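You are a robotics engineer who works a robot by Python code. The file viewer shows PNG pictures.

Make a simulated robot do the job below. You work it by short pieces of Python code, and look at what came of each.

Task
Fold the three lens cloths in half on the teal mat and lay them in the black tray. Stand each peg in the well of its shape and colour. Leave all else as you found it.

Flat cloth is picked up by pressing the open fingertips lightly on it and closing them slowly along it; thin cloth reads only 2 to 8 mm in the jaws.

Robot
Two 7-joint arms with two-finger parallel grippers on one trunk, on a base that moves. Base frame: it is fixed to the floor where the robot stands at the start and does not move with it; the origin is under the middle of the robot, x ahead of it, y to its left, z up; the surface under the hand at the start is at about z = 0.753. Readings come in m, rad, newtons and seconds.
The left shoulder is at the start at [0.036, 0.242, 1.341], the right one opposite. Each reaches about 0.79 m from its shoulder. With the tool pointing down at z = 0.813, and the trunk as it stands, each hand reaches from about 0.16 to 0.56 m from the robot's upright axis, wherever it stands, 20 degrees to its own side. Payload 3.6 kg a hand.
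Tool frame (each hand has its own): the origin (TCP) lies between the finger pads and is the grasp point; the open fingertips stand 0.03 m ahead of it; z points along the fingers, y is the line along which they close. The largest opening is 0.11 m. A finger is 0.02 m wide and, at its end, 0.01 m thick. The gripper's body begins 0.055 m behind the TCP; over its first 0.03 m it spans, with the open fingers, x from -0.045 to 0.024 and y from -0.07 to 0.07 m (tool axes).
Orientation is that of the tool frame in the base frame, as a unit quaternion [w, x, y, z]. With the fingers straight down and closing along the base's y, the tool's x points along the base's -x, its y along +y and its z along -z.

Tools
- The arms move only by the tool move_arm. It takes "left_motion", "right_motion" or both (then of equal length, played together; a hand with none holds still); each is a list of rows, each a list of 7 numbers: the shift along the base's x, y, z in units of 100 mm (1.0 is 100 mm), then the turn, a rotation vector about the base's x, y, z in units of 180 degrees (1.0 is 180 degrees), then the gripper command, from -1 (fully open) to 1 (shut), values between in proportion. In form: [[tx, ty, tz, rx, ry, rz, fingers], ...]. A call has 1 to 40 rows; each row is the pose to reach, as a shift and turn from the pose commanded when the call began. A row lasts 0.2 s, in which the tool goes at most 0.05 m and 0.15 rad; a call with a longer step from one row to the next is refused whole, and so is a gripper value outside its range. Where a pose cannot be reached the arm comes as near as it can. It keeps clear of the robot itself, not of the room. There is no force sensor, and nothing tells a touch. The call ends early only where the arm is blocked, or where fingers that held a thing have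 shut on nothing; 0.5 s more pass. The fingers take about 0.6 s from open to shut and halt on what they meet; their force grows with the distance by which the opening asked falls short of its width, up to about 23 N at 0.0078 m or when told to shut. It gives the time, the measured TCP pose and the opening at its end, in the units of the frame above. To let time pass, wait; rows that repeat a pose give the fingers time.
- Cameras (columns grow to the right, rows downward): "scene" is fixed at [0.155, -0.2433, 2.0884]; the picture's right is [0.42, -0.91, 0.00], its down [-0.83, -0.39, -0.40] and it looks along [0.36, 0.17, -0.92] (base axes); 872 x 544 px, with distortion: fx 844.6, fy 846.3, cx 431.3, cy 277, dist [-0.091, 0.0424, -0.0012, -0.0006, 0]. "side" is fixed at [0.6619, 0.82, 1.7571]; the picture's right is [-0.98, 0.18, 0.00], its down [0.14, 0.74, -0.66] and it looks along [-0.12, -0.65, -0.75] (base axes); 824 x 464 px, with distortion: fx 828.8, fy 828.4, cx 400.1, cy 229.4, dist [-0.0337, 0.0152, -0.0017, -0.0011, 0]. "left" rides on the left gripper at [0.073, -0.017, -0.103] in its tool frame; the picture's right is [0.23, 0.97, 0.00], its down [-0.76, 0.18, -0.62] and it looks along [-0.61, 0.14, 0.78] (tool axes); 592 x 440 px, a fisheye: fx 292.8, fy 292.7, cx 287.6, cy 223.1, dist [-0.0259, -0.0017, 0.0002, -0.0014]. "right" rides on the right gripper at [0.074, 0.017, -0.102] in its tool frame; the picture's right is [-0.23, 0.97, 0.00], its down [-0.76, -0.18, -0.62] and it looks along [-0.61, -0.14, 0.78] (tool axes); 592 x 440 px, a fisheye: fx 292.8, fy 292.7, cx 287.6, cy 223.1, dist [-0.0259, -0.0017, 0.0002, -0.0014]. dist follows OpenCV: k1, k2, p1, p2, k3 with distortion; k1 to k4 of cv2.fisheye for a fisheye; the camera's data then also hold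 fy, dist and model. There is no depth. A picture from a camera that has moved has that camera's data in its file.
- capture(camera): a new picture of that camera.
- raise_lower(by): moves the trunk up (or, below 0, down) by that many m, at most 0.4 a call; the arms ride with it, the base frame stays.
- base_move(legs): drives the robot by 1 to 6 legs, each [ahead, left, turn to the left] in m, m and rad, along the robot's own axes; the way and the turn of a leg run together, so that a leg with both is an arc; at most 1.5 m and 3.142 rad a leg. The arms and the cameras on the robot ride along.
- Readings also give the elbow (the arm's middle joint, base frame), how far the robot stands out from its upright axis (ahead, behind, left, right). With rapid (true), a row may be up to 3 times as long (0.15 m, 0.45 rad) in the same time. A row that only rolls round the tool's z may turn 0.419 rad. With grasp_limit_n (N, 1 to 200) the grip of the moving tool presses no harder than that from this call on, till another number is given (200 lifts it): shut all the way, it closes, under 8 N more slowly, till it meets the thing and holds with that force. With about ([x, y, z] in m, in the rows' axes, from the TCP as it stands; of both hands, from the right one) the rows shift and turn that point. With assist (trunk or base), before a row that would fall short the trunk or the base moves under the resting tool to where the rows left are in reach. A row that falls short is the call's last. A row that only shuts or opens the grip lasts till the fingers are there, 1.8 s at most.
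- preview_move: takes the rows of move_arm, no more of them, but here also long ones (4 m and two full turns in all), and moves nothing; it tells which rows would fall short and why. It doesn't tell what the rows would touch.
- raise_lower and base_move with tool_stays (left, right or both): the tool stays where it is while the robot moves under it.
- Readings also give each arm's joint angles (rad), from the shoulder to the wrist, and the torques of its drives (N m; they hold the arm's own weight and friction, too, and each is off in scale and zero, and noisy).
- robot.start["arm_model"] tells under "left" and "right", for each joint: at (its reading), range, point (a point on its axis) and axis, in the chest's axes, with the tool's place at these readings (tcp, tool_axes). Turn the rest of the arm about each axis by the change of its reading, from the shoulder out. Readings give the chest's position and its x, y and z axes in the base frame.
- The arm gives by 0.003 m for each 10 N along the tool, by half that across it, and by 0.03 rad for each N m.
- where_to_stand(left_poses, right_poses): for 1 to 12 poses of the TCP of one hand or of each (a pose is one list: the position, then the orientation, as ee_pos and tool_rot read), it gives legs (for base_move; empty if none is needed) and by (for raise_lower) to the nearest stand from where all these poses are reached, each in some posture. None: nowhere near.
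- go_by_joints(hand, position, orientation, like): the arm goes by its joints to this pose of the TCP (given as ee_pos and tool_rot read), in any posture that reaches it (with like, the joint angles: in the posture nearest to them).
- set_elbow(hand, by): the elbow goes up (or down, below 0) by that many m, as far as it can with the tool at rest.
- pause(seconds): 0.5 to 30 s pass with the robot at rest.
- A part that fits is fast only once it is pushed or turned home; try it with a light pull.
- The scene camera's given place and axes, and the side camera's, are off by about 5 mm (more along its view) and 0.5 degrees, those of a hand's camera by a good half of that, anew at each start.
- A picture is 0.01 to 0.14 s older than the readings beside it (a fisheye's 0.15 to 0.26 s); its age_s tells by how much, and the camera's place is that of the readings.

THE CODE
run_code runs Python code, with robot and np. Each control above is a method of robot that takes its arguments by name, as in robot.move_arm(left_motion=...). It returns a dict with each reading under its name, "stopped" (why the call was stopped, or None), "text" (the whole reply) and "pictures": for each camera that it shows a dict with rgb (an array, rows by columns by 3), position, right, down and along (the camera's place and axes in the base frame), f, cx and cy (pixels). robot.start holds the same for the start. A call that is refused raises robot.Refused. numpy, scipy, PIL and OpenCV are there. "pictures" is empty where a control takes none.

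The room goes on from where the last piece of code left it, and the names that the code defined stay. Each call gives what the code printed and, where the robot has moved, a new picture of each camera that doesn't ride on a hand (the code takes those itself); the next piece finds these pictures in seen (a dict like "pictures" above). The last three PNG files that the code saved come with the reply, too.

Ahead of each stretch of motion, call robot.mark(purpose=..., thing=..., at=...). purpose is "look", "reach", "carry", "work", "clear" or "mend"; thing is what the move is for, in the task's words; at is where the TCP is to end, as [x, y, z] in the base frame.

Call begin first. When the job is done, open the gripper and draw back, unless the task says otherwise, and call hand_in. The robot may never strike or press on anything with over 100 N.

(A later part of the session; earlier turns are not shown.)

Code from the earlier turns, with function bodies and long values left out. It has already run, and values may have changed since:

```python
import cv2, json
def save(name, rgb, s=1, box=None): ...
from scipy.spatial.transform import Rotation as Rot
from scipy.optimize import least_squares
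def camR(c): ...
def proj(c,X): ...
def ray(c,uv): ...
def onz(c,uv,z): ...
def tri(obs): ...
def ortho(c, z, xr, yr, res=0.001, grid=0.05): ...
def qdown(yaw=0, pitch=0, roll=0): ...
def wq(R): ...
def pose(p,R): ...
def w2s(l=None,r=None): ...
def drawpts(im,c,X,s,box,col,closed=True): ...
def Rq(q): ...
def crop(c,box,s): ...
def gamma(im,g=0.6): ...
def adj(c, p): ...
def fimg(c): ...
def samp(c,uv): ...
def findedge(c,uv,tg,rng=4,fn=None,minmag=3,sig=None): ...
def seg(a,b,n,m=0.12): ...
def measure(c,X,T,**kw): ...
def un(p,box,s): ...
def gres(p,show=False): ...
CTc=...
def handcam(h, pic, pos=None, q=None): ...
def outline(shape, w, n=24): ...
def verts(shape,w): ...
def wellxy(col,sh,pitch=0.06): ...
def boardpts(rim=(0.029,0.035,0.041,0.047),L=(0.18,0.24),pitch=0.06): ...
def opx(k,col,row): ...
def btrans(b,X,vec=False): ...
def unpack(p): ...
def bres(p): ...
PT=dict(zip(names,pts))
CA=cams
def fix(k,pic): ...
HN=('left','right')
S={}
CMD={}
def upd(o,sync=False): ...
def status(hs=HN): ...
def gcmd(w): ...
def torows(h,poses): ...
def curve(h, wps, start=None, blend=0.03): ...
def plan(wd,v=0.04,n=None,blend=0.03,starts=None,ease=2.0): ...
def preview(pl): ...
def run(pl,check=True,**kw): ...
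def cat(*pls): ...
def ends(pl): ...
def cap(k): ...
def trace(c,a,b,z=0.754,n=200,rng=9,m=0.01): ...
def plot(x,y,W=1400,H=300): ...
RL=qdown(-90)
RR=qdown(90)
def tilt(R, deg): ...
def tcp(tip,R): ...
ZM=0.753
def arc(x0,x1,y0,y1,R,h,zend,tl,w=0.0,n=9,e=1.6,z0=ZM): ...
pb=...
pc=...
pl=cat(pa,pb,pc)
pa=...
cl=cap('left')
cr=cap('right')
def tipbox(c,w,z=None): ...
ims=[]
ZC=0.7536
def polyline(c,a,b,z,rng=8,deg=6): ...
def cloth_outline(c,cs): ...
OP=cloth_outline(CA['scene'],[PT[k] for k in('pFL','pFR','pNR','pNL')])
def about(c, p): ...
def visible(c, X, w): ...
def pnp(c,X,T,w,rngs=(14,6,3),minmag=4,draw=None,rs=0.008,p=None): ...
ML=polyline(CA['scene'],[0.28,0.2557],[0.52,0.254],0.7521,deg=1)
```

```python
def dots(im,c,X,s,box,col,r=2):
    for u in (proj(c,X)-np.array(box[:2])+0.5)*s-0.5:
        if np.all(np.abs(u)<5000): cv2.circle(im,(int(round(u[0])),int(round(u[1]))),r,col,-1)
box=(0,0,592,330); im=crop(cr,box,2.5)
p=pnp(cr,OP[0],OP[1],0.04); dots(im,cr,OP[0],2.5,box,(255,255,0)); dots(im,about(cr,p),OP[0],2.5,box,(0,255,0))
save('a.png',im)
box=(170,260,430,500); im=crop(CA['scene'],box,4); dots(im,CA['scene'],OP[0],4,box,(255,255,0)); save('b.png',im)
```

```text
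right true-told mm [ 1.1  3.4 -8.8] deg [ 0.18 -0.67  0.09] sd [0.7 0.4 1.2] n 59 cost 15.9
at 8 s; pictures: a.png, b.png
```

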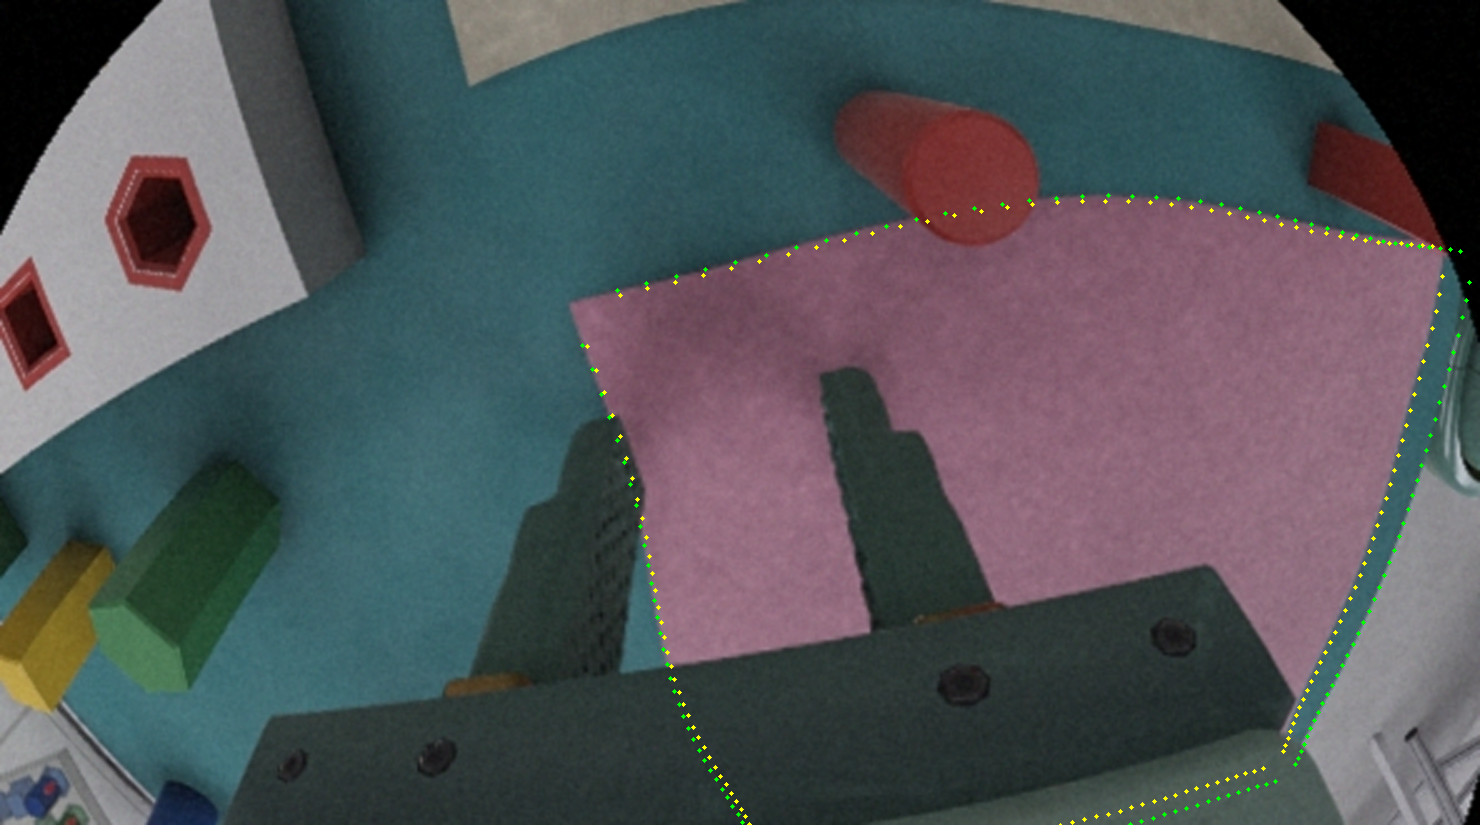

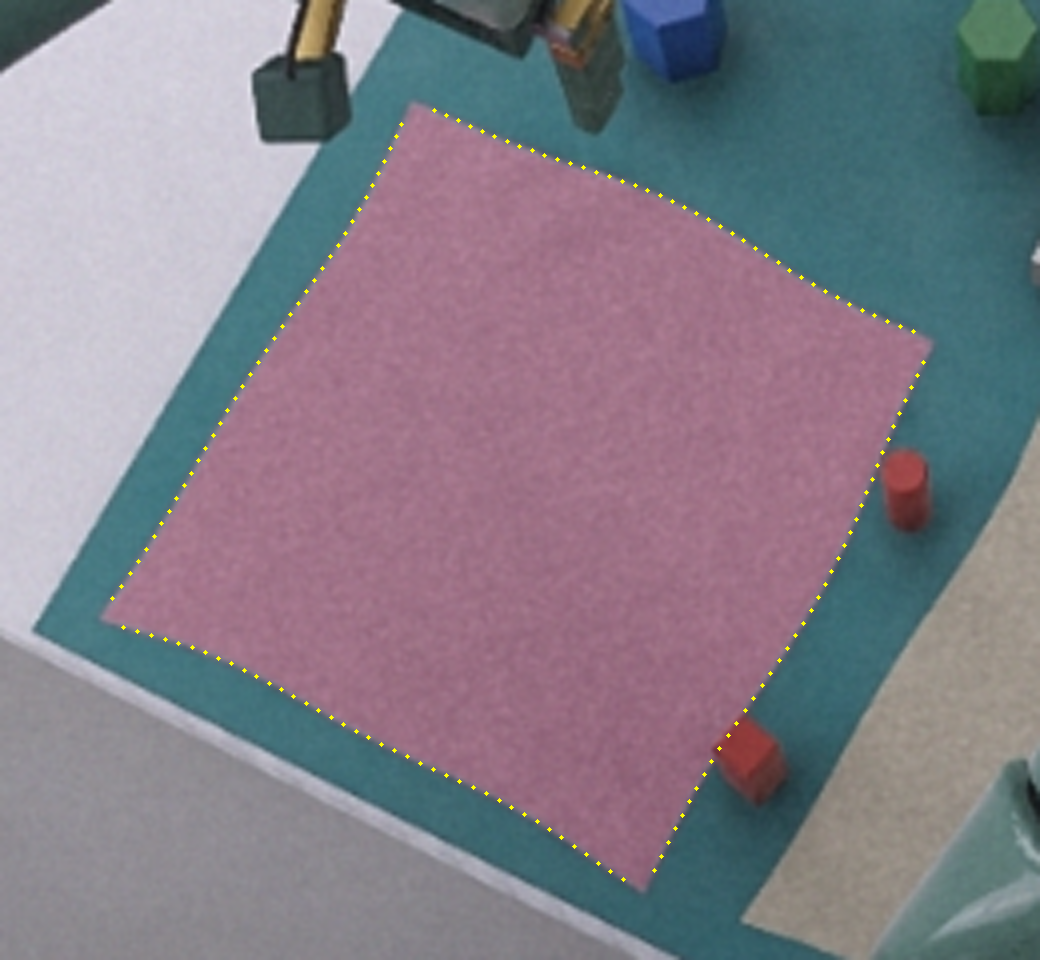

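```python
print(pnp(cr,OP[0],OP[1],0.04,rngs=(4,3))[2])
AM=robot.start['arm_model']
def fk(h,q,chest=None):
    m=AM[h]; P=np.array(m['point']); A=np.array(m['axis']); A=A/np.linalg.norm(A,axis=1)[:,None]
    R=np.eye(3); t=np.zeros(3); Ps=[];As=[]
    for i in range(7):
        Ps.append(R@P[i]+t); As.append(R@A[i])
        Ri=Rot.from_rotvec(A[i]*(q[i]-m['at'][i])).as_matrix()
        t=R@(P[i]-Ri@P[i])+t; R=R@Ri
    cp,cR=chest or (np.array(S['chest position']),np.array(S['chest axes']).T)
    return cp+cR@(R@np.array(m['tcp'])+t), cR@R@np.array(m['tool_axes']).T, cp+np.array(Ps)@cR.T, np.array(As)@cR.T
def force(h,tq0):
    p,R,Ps,As=fk(h,S[h+'_joint angles']); J=np.cross(As,p+R[:,2]*0.03-Ps)
    return -np.linalg.lstsq(J,np.array(S[h+'_joint torques'])-tq0,rcond=None)[0]
for h in HN: print(fk(h,S[h+'_joint angles'])[0])
TQ={h:np.array(S[h+'_joint torques']) for h in HN}
pl=plan({'left':[([0.512,0.199,0.783],RL,0.04)],'right':[([0.512,0.006,0.783],RR,0.04)]},n=3)
run(pl); status()
for h in HN: print(h,np.round(force(h,TQ[h]),1))
def look(box=(100,60,500,330),s=2.2,name='a.png'):
    global cl,cr
    cl=cap('left'); cr=cap('right'); save(name,np.hstack([gamma(crop(c,box,s),0.8) for c in (cl,cr)]))
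look()
```

```text
right true-told mm [-0.7  0.8 -0. ] deg [ 0.36  0.14 -0.15] sd [0.7 0.4 1.1] n 58 cost 2.5
-3.319598980776291e-06
[0.51337116 0.19676006 0.79951085]
[0.51373265 0.00795686 0.79921095]
t 9.1 stopped None base [-0.0386, 0.0975, -0.002] chest [0.0123, 0.102, 1.202] [0.991, -0.0012, -0.1337]
left [0.5124, 0.199, 0.7839] err mm [0.4 0.  0.9] deg [ 0.1 -0.1 -0.1] w 0.04 elbow [0.292, 0.3781, 1.027] 
   q [1.084, 0.199, -1.197, 1.038, 1.471, -1.742, -0.271] tq [12.83, -2.14, 6.09, 2.85, 0.15, 0.2, 0.04]
right [0.5127, 0.0071, 0.7864] err mm [0.7 1.1 3.4] deg [-0.2 -0.5  0.2] w 0.04 elbow [0.2291, -0.0559, 0.9698] 
   q [0.747, -0.267, -0.084, 1.049, 2.265, 2.075, 1.066] tq [11.57, -1.11, -2.42, 3.89, -0.25, -0.05, -0.08]
left [-2.2  1.2  7. ]
right [-0.7  0.5  8.9]
at 9 s; pictures: scene, side, a.png
```

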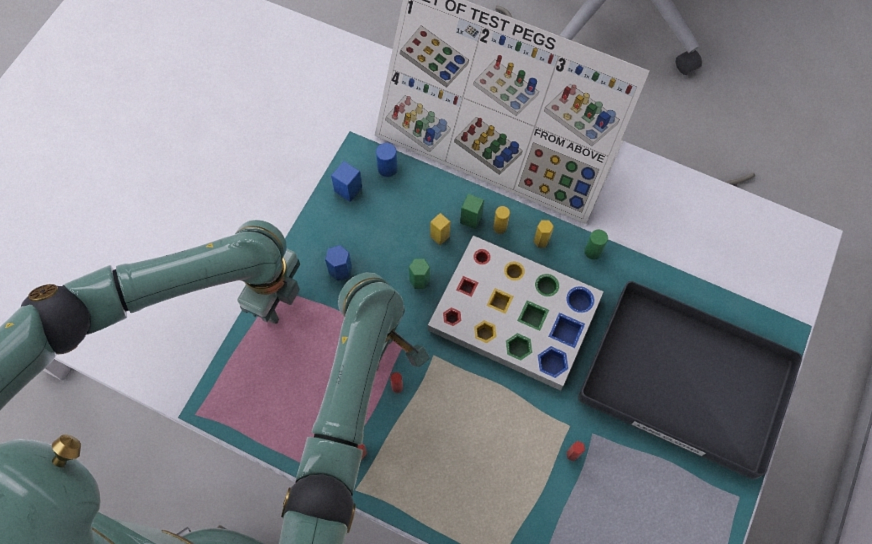

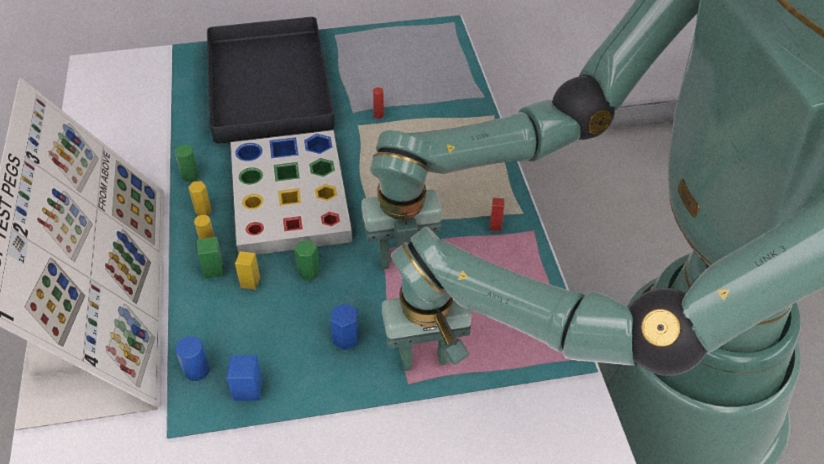

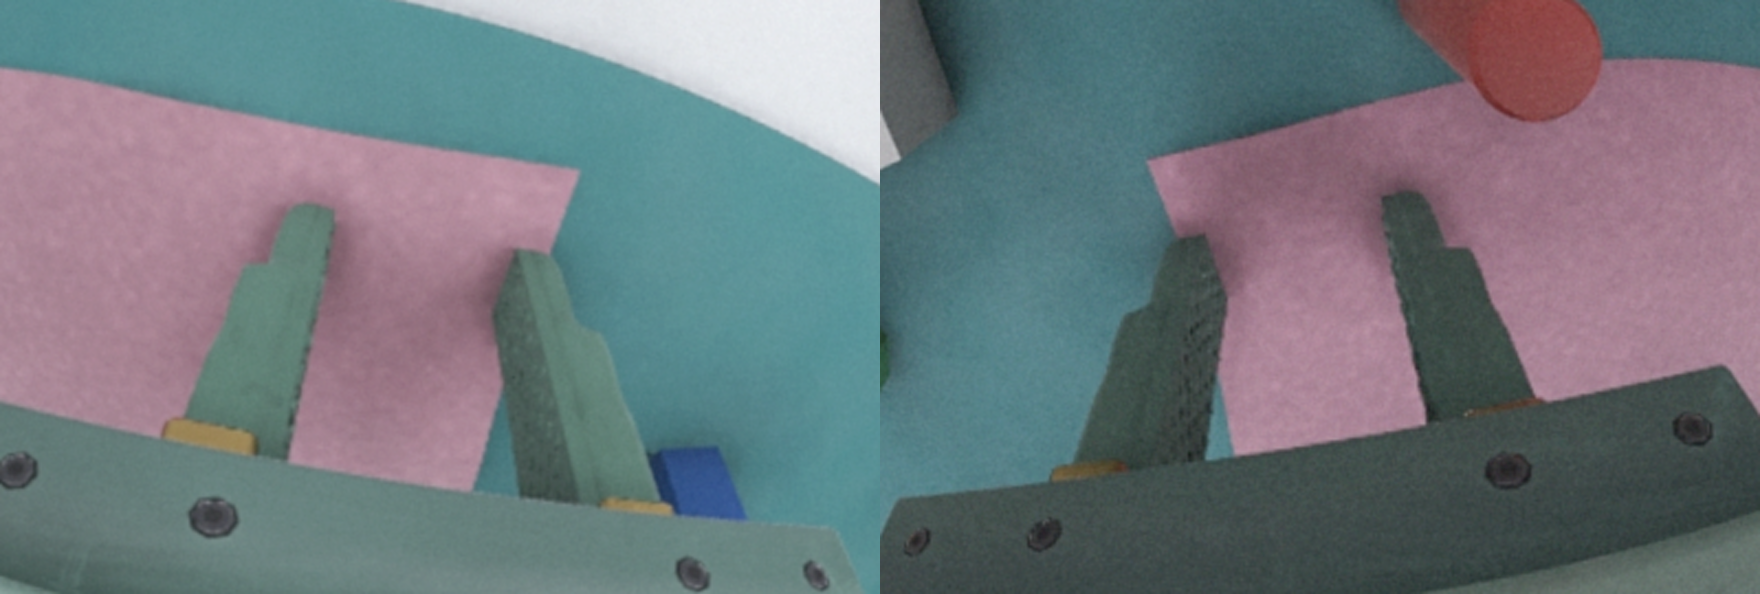

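```python
def closing(ws,dx=0.0,dz=None):
    pl={}
    for h in HN:
        p,R,w0=CMD[h]; z=(dz or {}).get(h,0)
        pl[h]=[(p+np.array([dx*(w0-w)/w0,0,z]),R,w) for w in ws]
    return pl
run(closing([0.035,0.030,0.025,0.020,0.015,0.009,0.0,0.0],dz={'right':0.001})); status()
for h in HN: print(h,np.round(force(h,TQ[h]),1))
look()
```

```text
t 16.5 stopped None base [-0.0386, 0.0975, -0.002] chest [0.013, 0.1018, 1.2016] [0.9909, -0.0012, -0.1344]
left [0.5125, 0.1989, 0.7839] err mm [ 0.5 -0.1  0.9] deg [ 0.3 -0.2 -0. ] w 0.0 elbow [0.292, 0.379, 1.0272] 
   q [1.084, 0.201, -1.199, 1.047, 1.468, -1.744, -0.262] tq [12.75, -2.09, 5.72, 3.12, 0.38, 0.04, 0.05]
right [0.5131, 0.007, 0.7864] err mm [1.1 1.  2.4] deg [-0.2 -0.4  0.3] w 0.0022 elbow [0.2291, -0.0549, 0.9711] 
   q [0.749, -0.267, -0.084, 1.049, 2.26, 2.079, 1.065] tq [12.0, -2.31, -2.88, 4.49, -0.08, 0.23, -0.08]
left [0.  0.5 5.3]
right [ 0.9 -0.6  6.3]
at 17 s; pictures: scene, side, a.png
```

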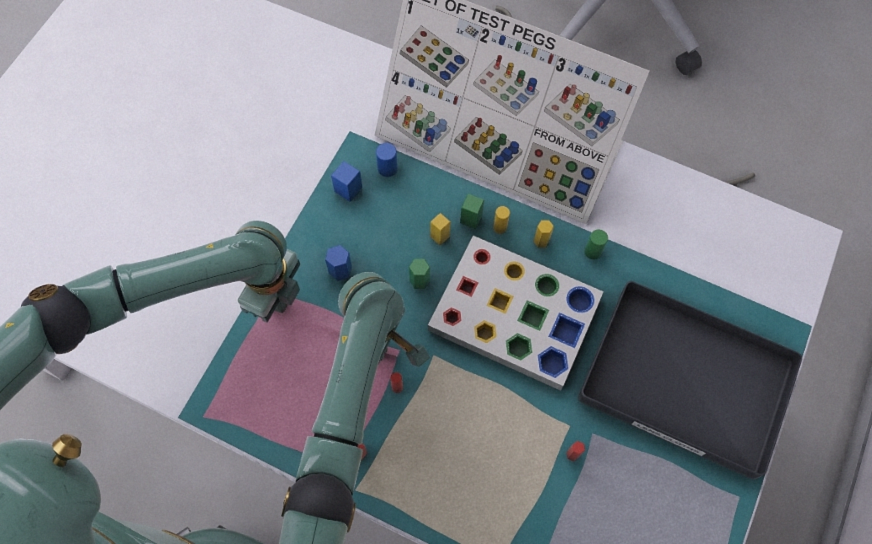

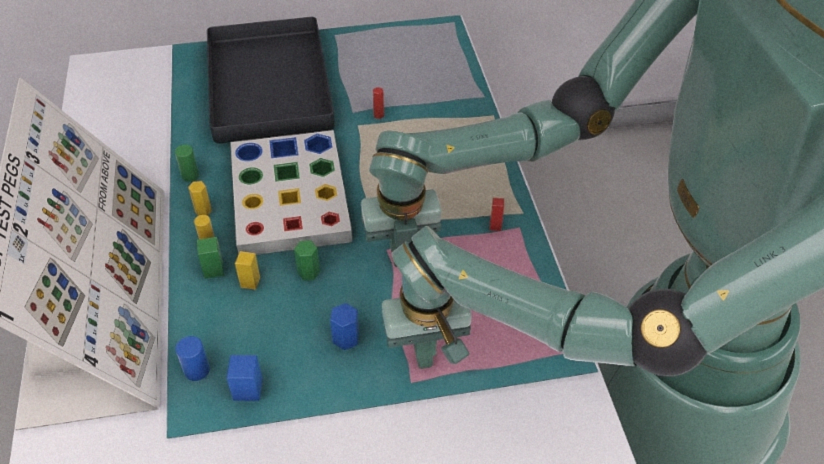

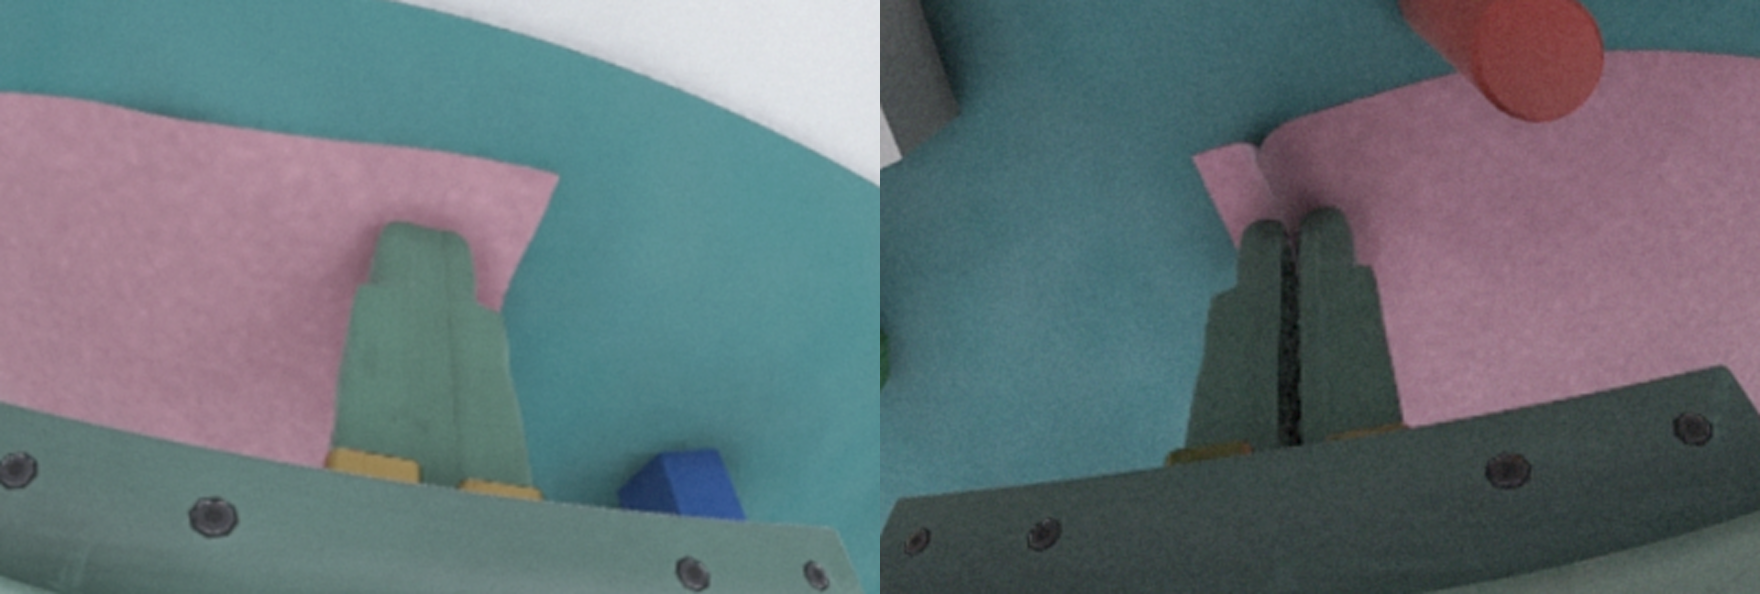

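```python
def stretch(im,lo=40,hi=200): return np.clip((im.astype(float)-lo)/(hi-lo)*255,0,255).astype(np.uint8)
save('a.png',np.hstack([stretch(crop(cl,(200,90,400,290),4.5),40,190),stretch(crop(cr,(200,70,400,270),4.5),20,170)]))
save('b.png',np.hstack([ortho(c,0.754,(0.27,0.60),(-0.1,0.3),0.0005) for c in (cl,cr)]))
save('c.png',np.hstack([crop(seen['scene'],(180,260,440,500),3.5),crop(seen['side'],(360,170,600,410),3.5)]))
```

```text
at 17 s; pictures: a.png, b.png, c.png
```

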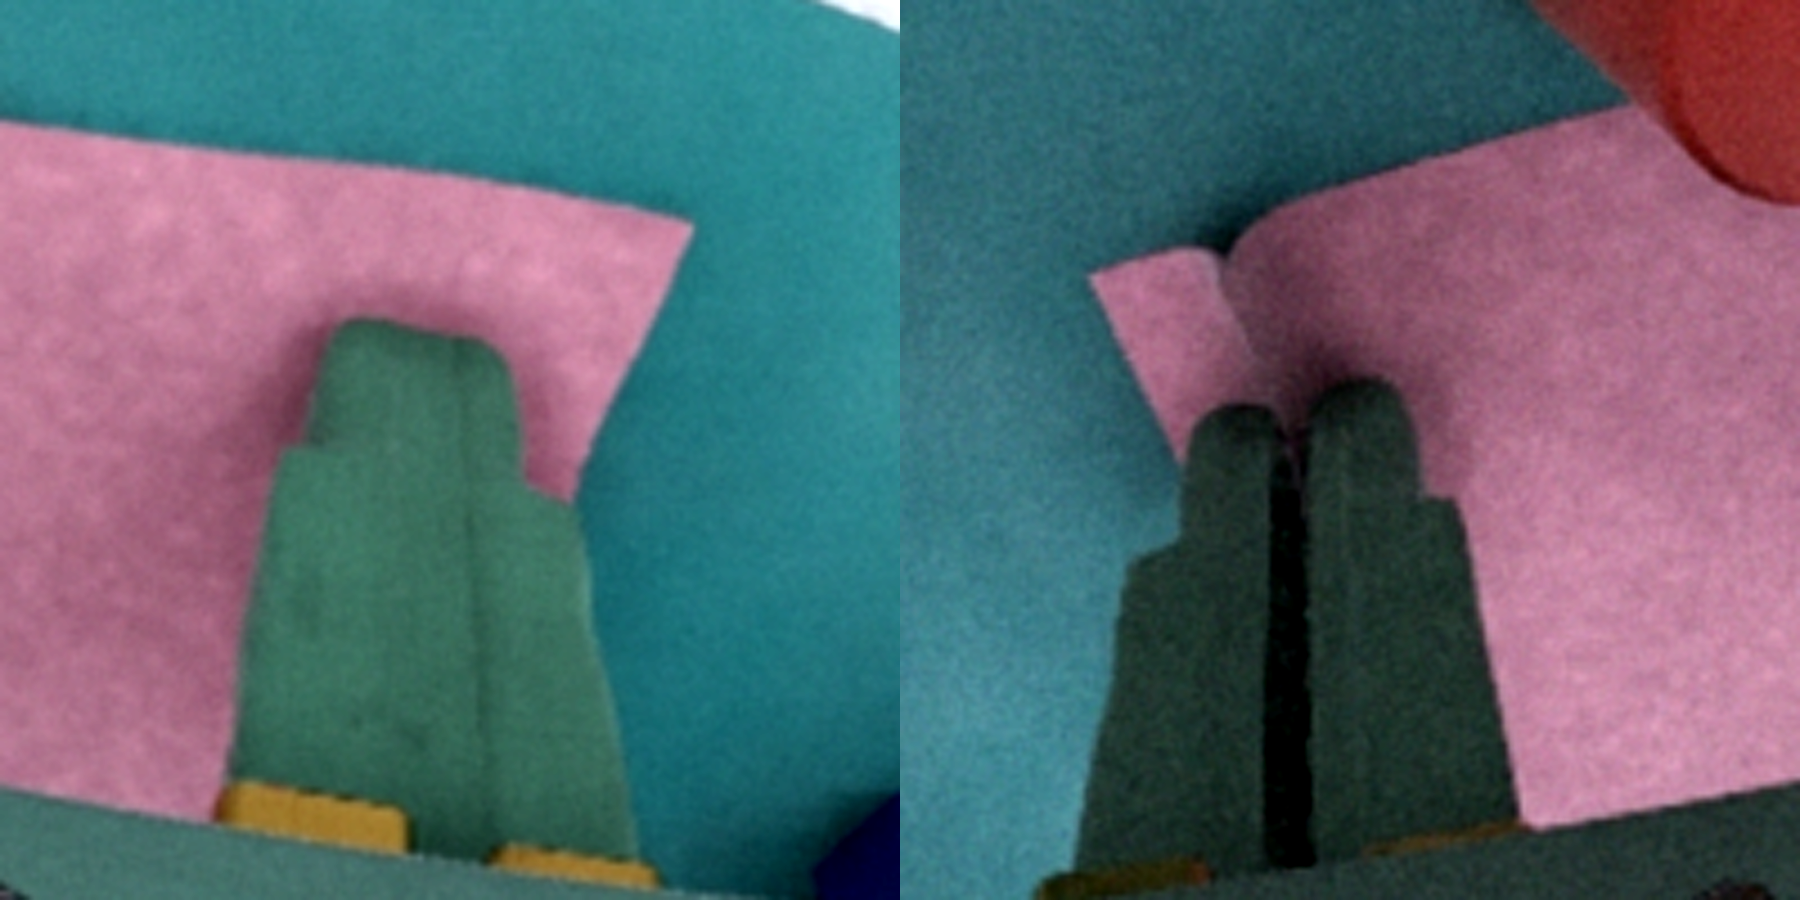

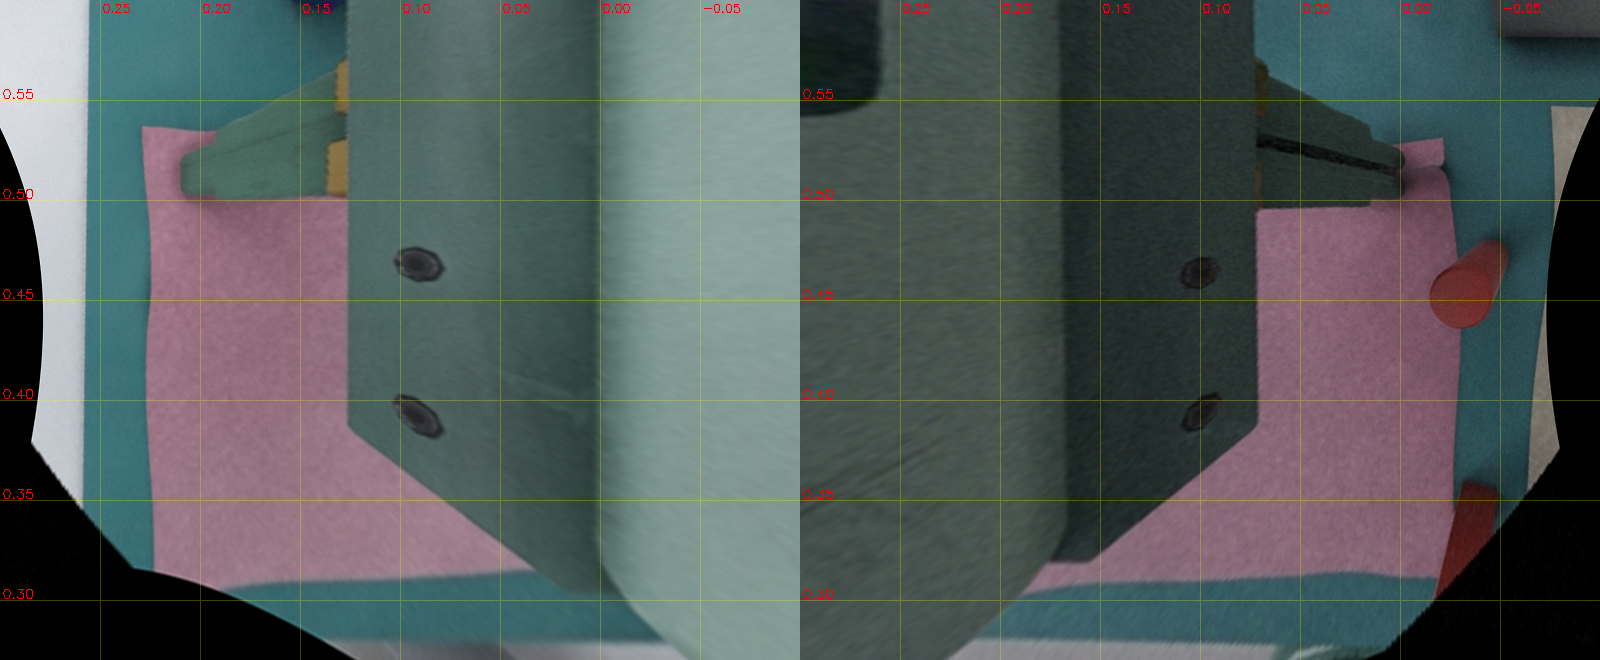

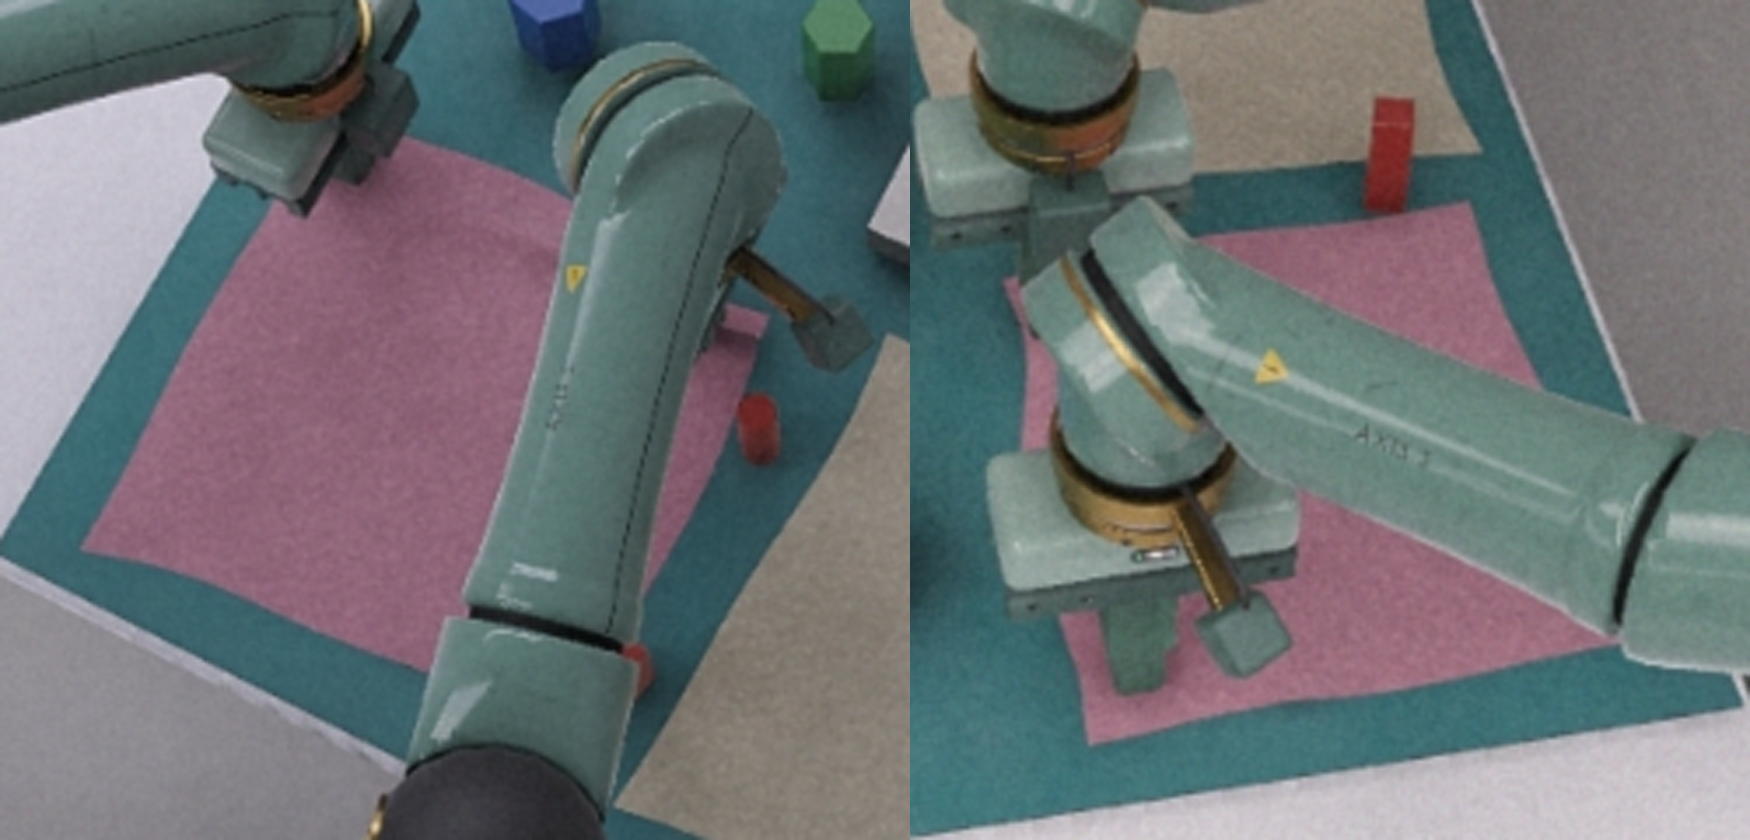

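```python
print(onz(fix('scene',seen['scene']),un((83,549),(180,260),3.5),ZC))
robot.mark(purpose='mend',thing='pink lens cloth, far left corner',at=[0.512,0.199,0.780])
P=lambda *a: np.array(a,float)
rows=[(P(0.511,0.199,0.789),RL,0.0),(P(0.509,0.199,0.791),RL,0.03),(P(0.506,0.199,0.791),RL,0.044),(P(0.505,0.199,0.789),RL,0.044),(P(0.505,0.199,0.784),RL,0.044),(P(0.505,0.199,0.7795),RL,0.044)]
run({'left':rows}); status(['left']); print(np.round(force('left',TQ['left']),1))
look()
```

```text
[0.29406671 0.21748936 0.7536    ]
t 18.0 stopped None base [-0.0387, 0.0975, -0.002] chest [0.0117, 0.1021, 1.2017] [0.9911, -0.0009, -0.1333]
left [0.505, 0.199, 0.7839] err mm [0.  0.  4.4] deg [ 0.2 -0.1 -0. ] w 0.044 elbow [0.2891, 0.3841, 1.0239] 
   q [1.072, 0.218, -1.201, 1.089, 1.471, -1.754, -0.237] tq [11.42, -2.15, 4.68, 2.12, 0.04, 0.39, 0.02]
[-3.8  2.1 12.2]
at 18 s; pictures: scene, side, a.png
```

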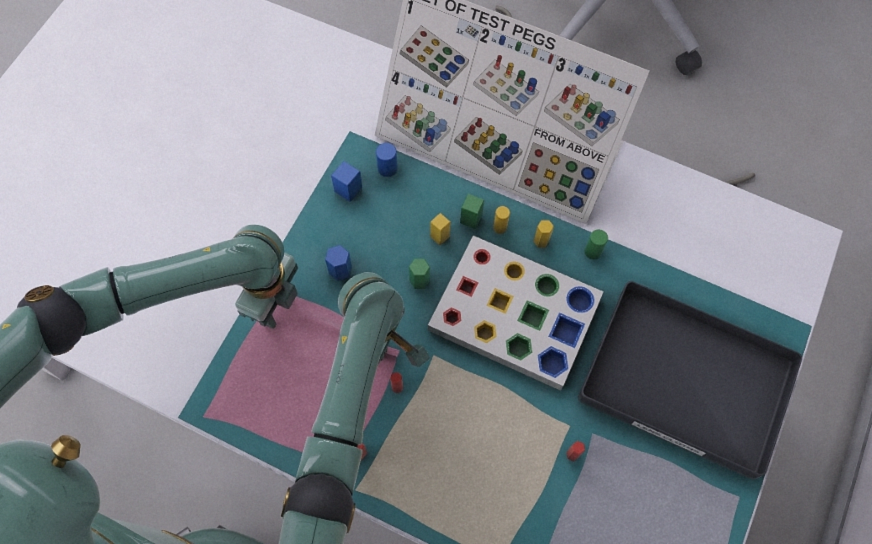

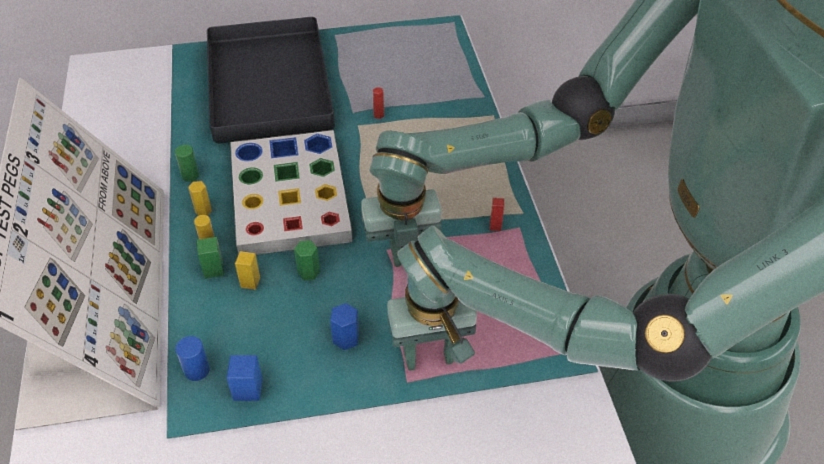

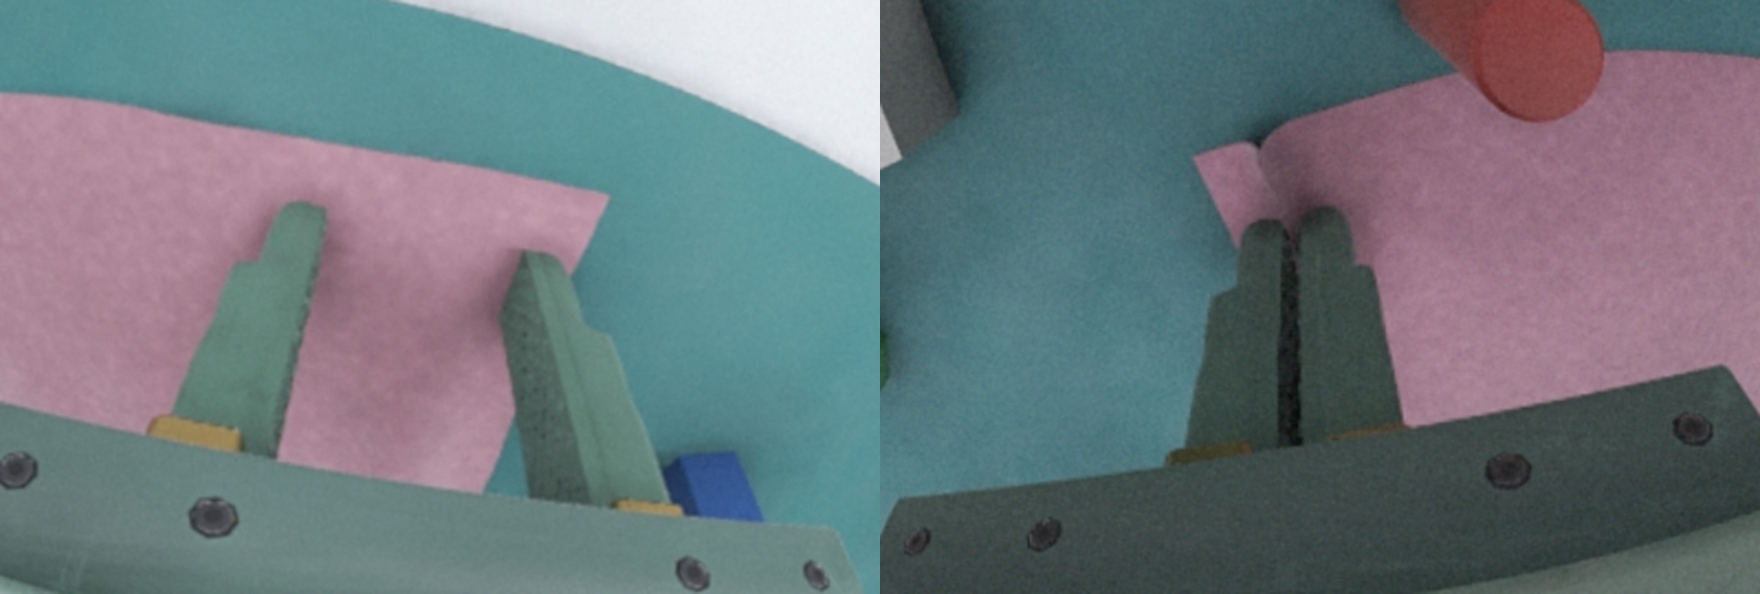

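```python
ws=[0.040,0.036,0.032,0.028,0.024,0.020,0.016,0.012,0.004,0.0]
rows=[(P(0.505+0.0007*(i+1),0.199,0.7795),RL,w) for i,w in enumerate(ws)]
run({'left':rows}); status(['left']); print(np.round(force('left',TQ['left']),1))
look()
```

```text
t 20.9 stopped None base [-0.0387, 0.0975, -0.002] chest [0.0119, 0.1021, 1.2015] [0.991, -0.0012, -0.1336]
left [0.5112, 0.1985, 0.7836] err mm [-0.8 -0.5  4.1] deg [0.2 0.  0.3] w 0.0019 elbow [0.292, 0.378, 1.026] 
   q [1.082, 0.199, -1.194, 1.045, 1.468, -1.745, -0.258] tq [11.83, -1.14, 5.04, 2.44, -0.26, 0.51, 0.04]
[-3.8  0.7 10.7]
at 21 s; pictures: scene, side, a.png
```

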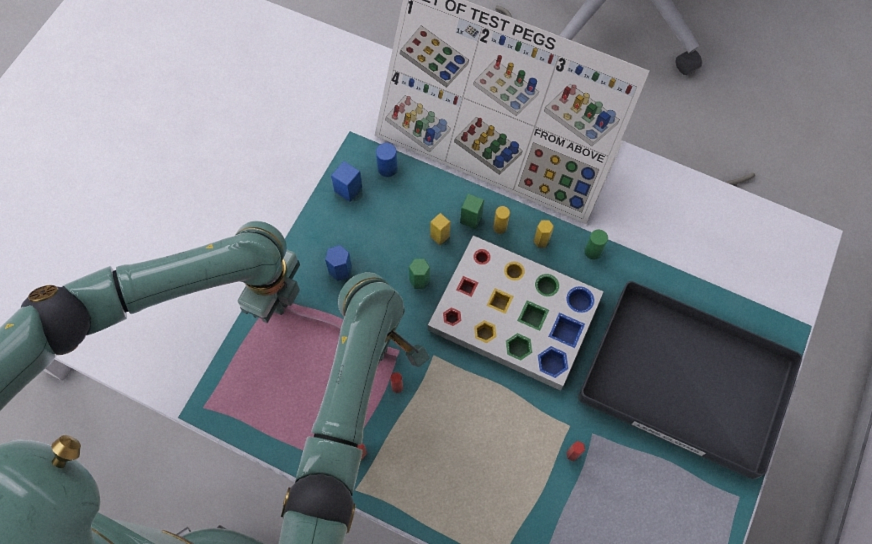

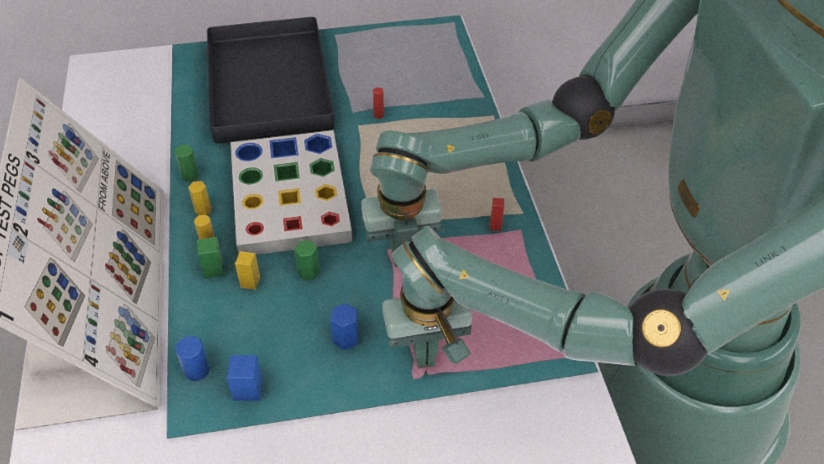

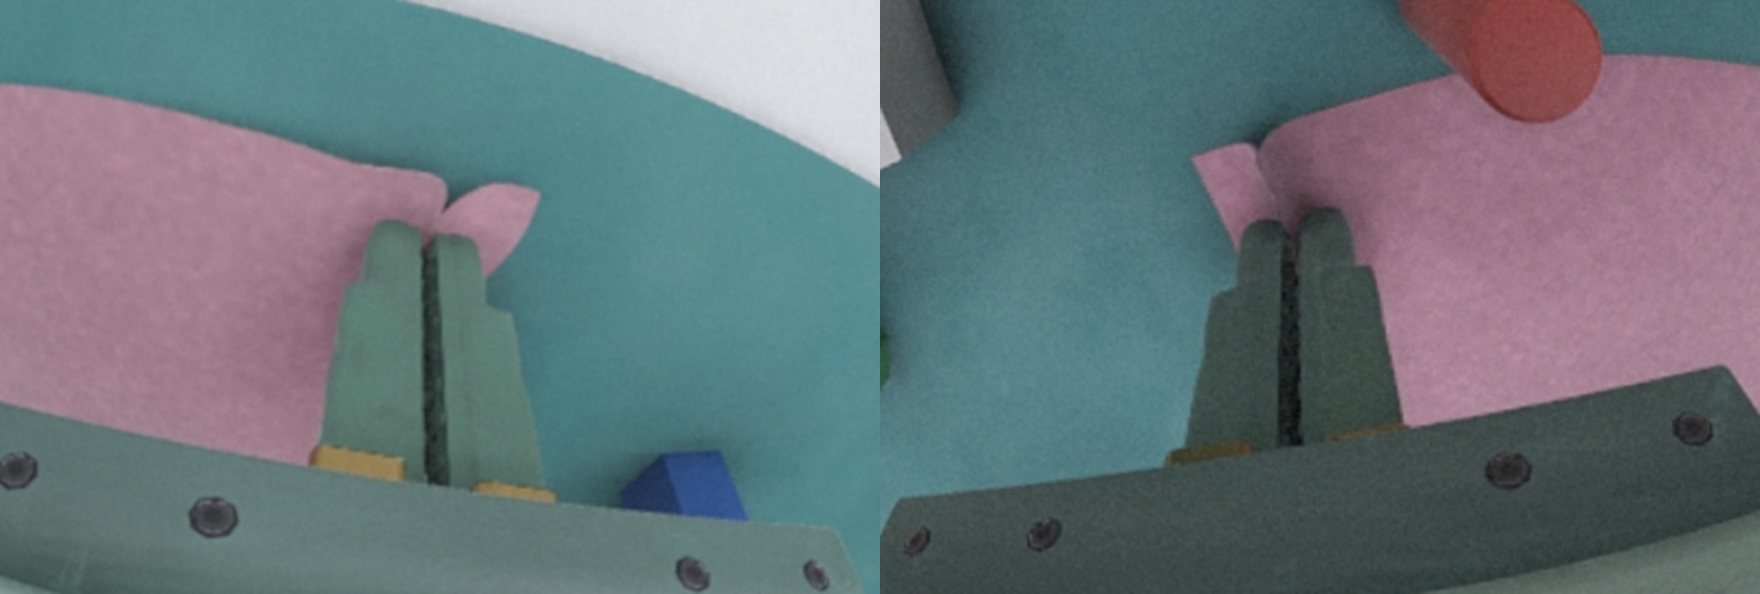

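```python
cs=fix('scene',seen['scene']); cd=fix('side',seen['side'])
save('a.png',np.hstack([ortho(c,ZC,(0.26,0.58),(-0.08,0.28),0.0005) for c in (cs,cd)]))
save('b.png',np.hstack([ortho(c,ZC,(0.26,0.58),(-0.08,0.28),0.0005) for c in (cl,cr)]))
```

```text
at 21 s; pictures: a.png, b.png
```

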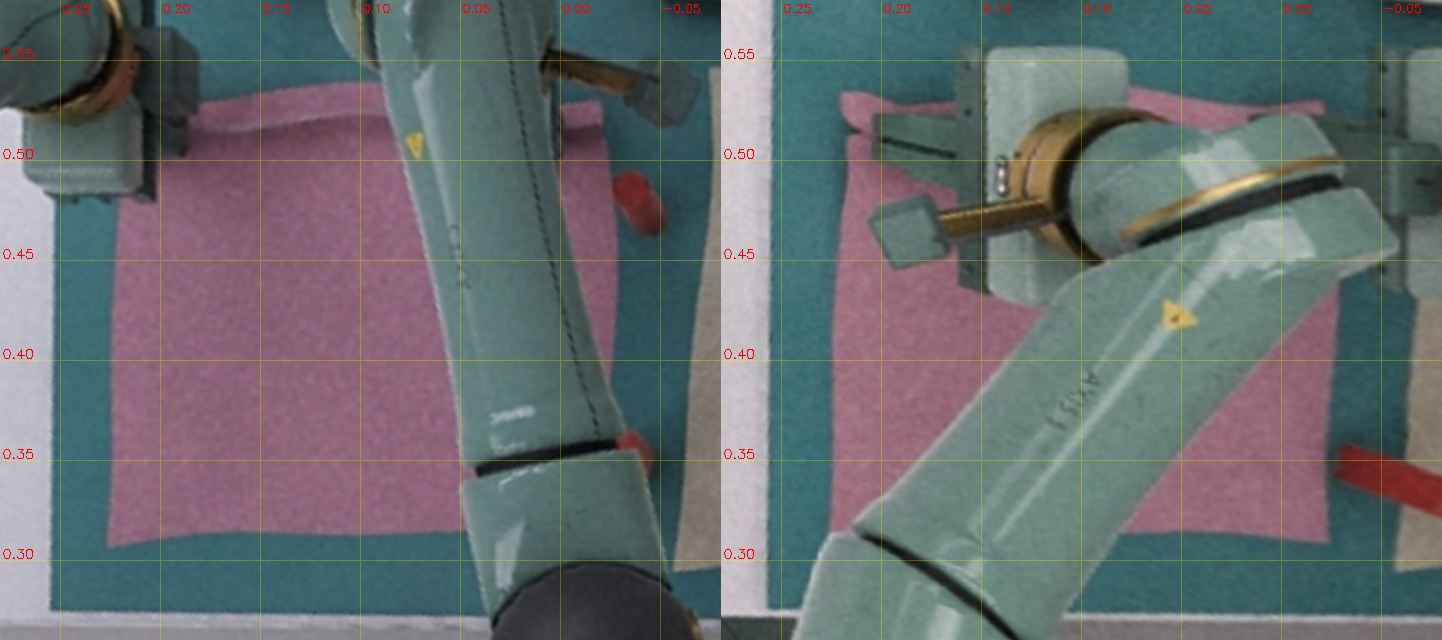

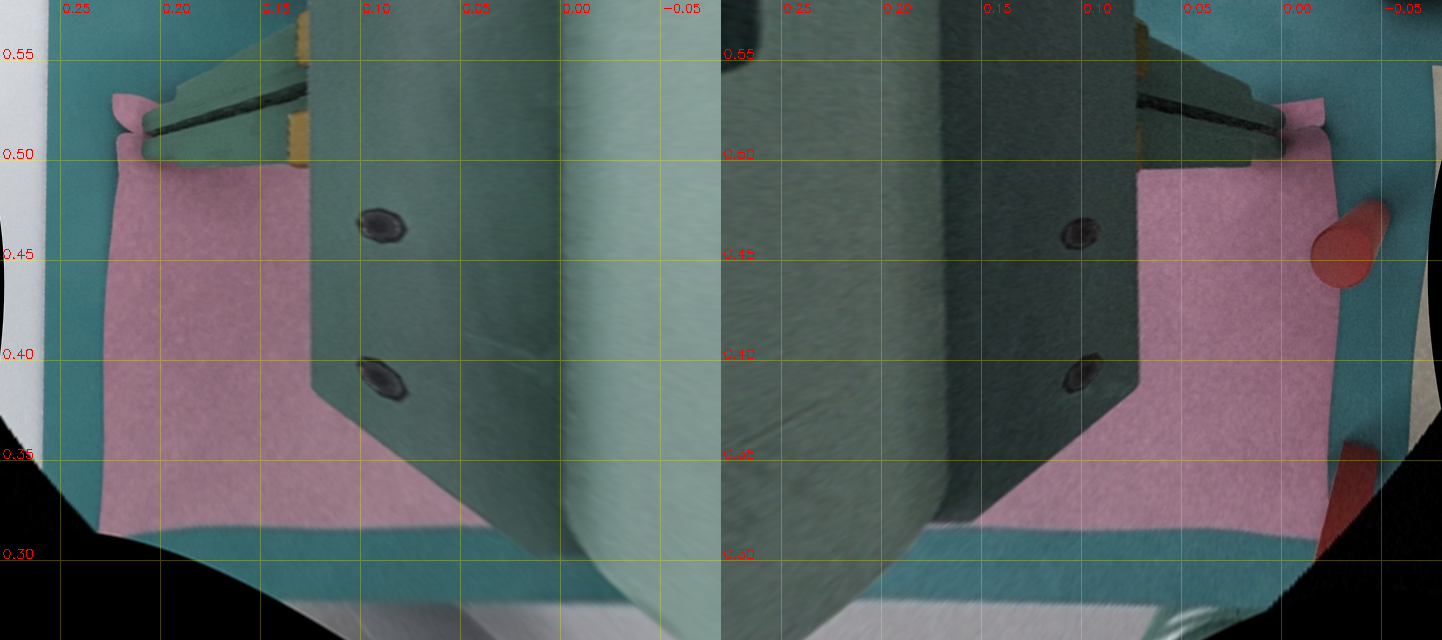

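```python
robot.mark(purpose='work',thing='pink lens cloth, fold in half',at=[0.345,0.202,0.793])
pb=plan({'left':arc(0.512,0.360,0.199,0.202,RL,0.072,0.768,30,z0=0.754),'right':arc(0.512,0.360,0.006,0.006,RR,0.072,0.770,30,z0=0.756)},v=0.02,blend=0.008)
print(len(pb['left']))
run(pb); status()
look((60,20,540,330),1.85)
save('b.png',np.hstack([ortho(c,ZC,(0.26,0.58),(-0.08,0.28),0.0005) for c in (cl,cr)]))
```

```text
14
t 24.1 stopped None base [-0.0386, 0.0975, -0.002] chest [0.0133, 0.102, 1.2022] [0.9909, -0.0012, -0.1343]
left [0.3446, 0.2019, 0.7937] err mm [-0.4 -0.1 -0.3] deg [-0.3  0.2 -0.2] w 0.0019 elbow [0.2028, 0.4881, 0.98] 
   q [0.785, 0.572, -1.478, 2.084, 0.761, -1.84, 0.494] tq [7.97, 1.8, 6.78, 4.3, -0.24, -0.8, 0.0]
right [0.3453, 0.0079, 0.7961] err mm [0.3 1.9 0.1] deg [-0.   0.   0.2] w 0.0022 elbow [-0.0031, -0.114, 0.89] 
   q [-0.063, -0.04, -0.494, 2.079, 2.264, 1.73, 1.445] tq [3.4, -1.2, -1.89, 6.71, -0.76, -0.29, -0.04]
at 24 s; pictures: scene, side, a.png, b.png
```

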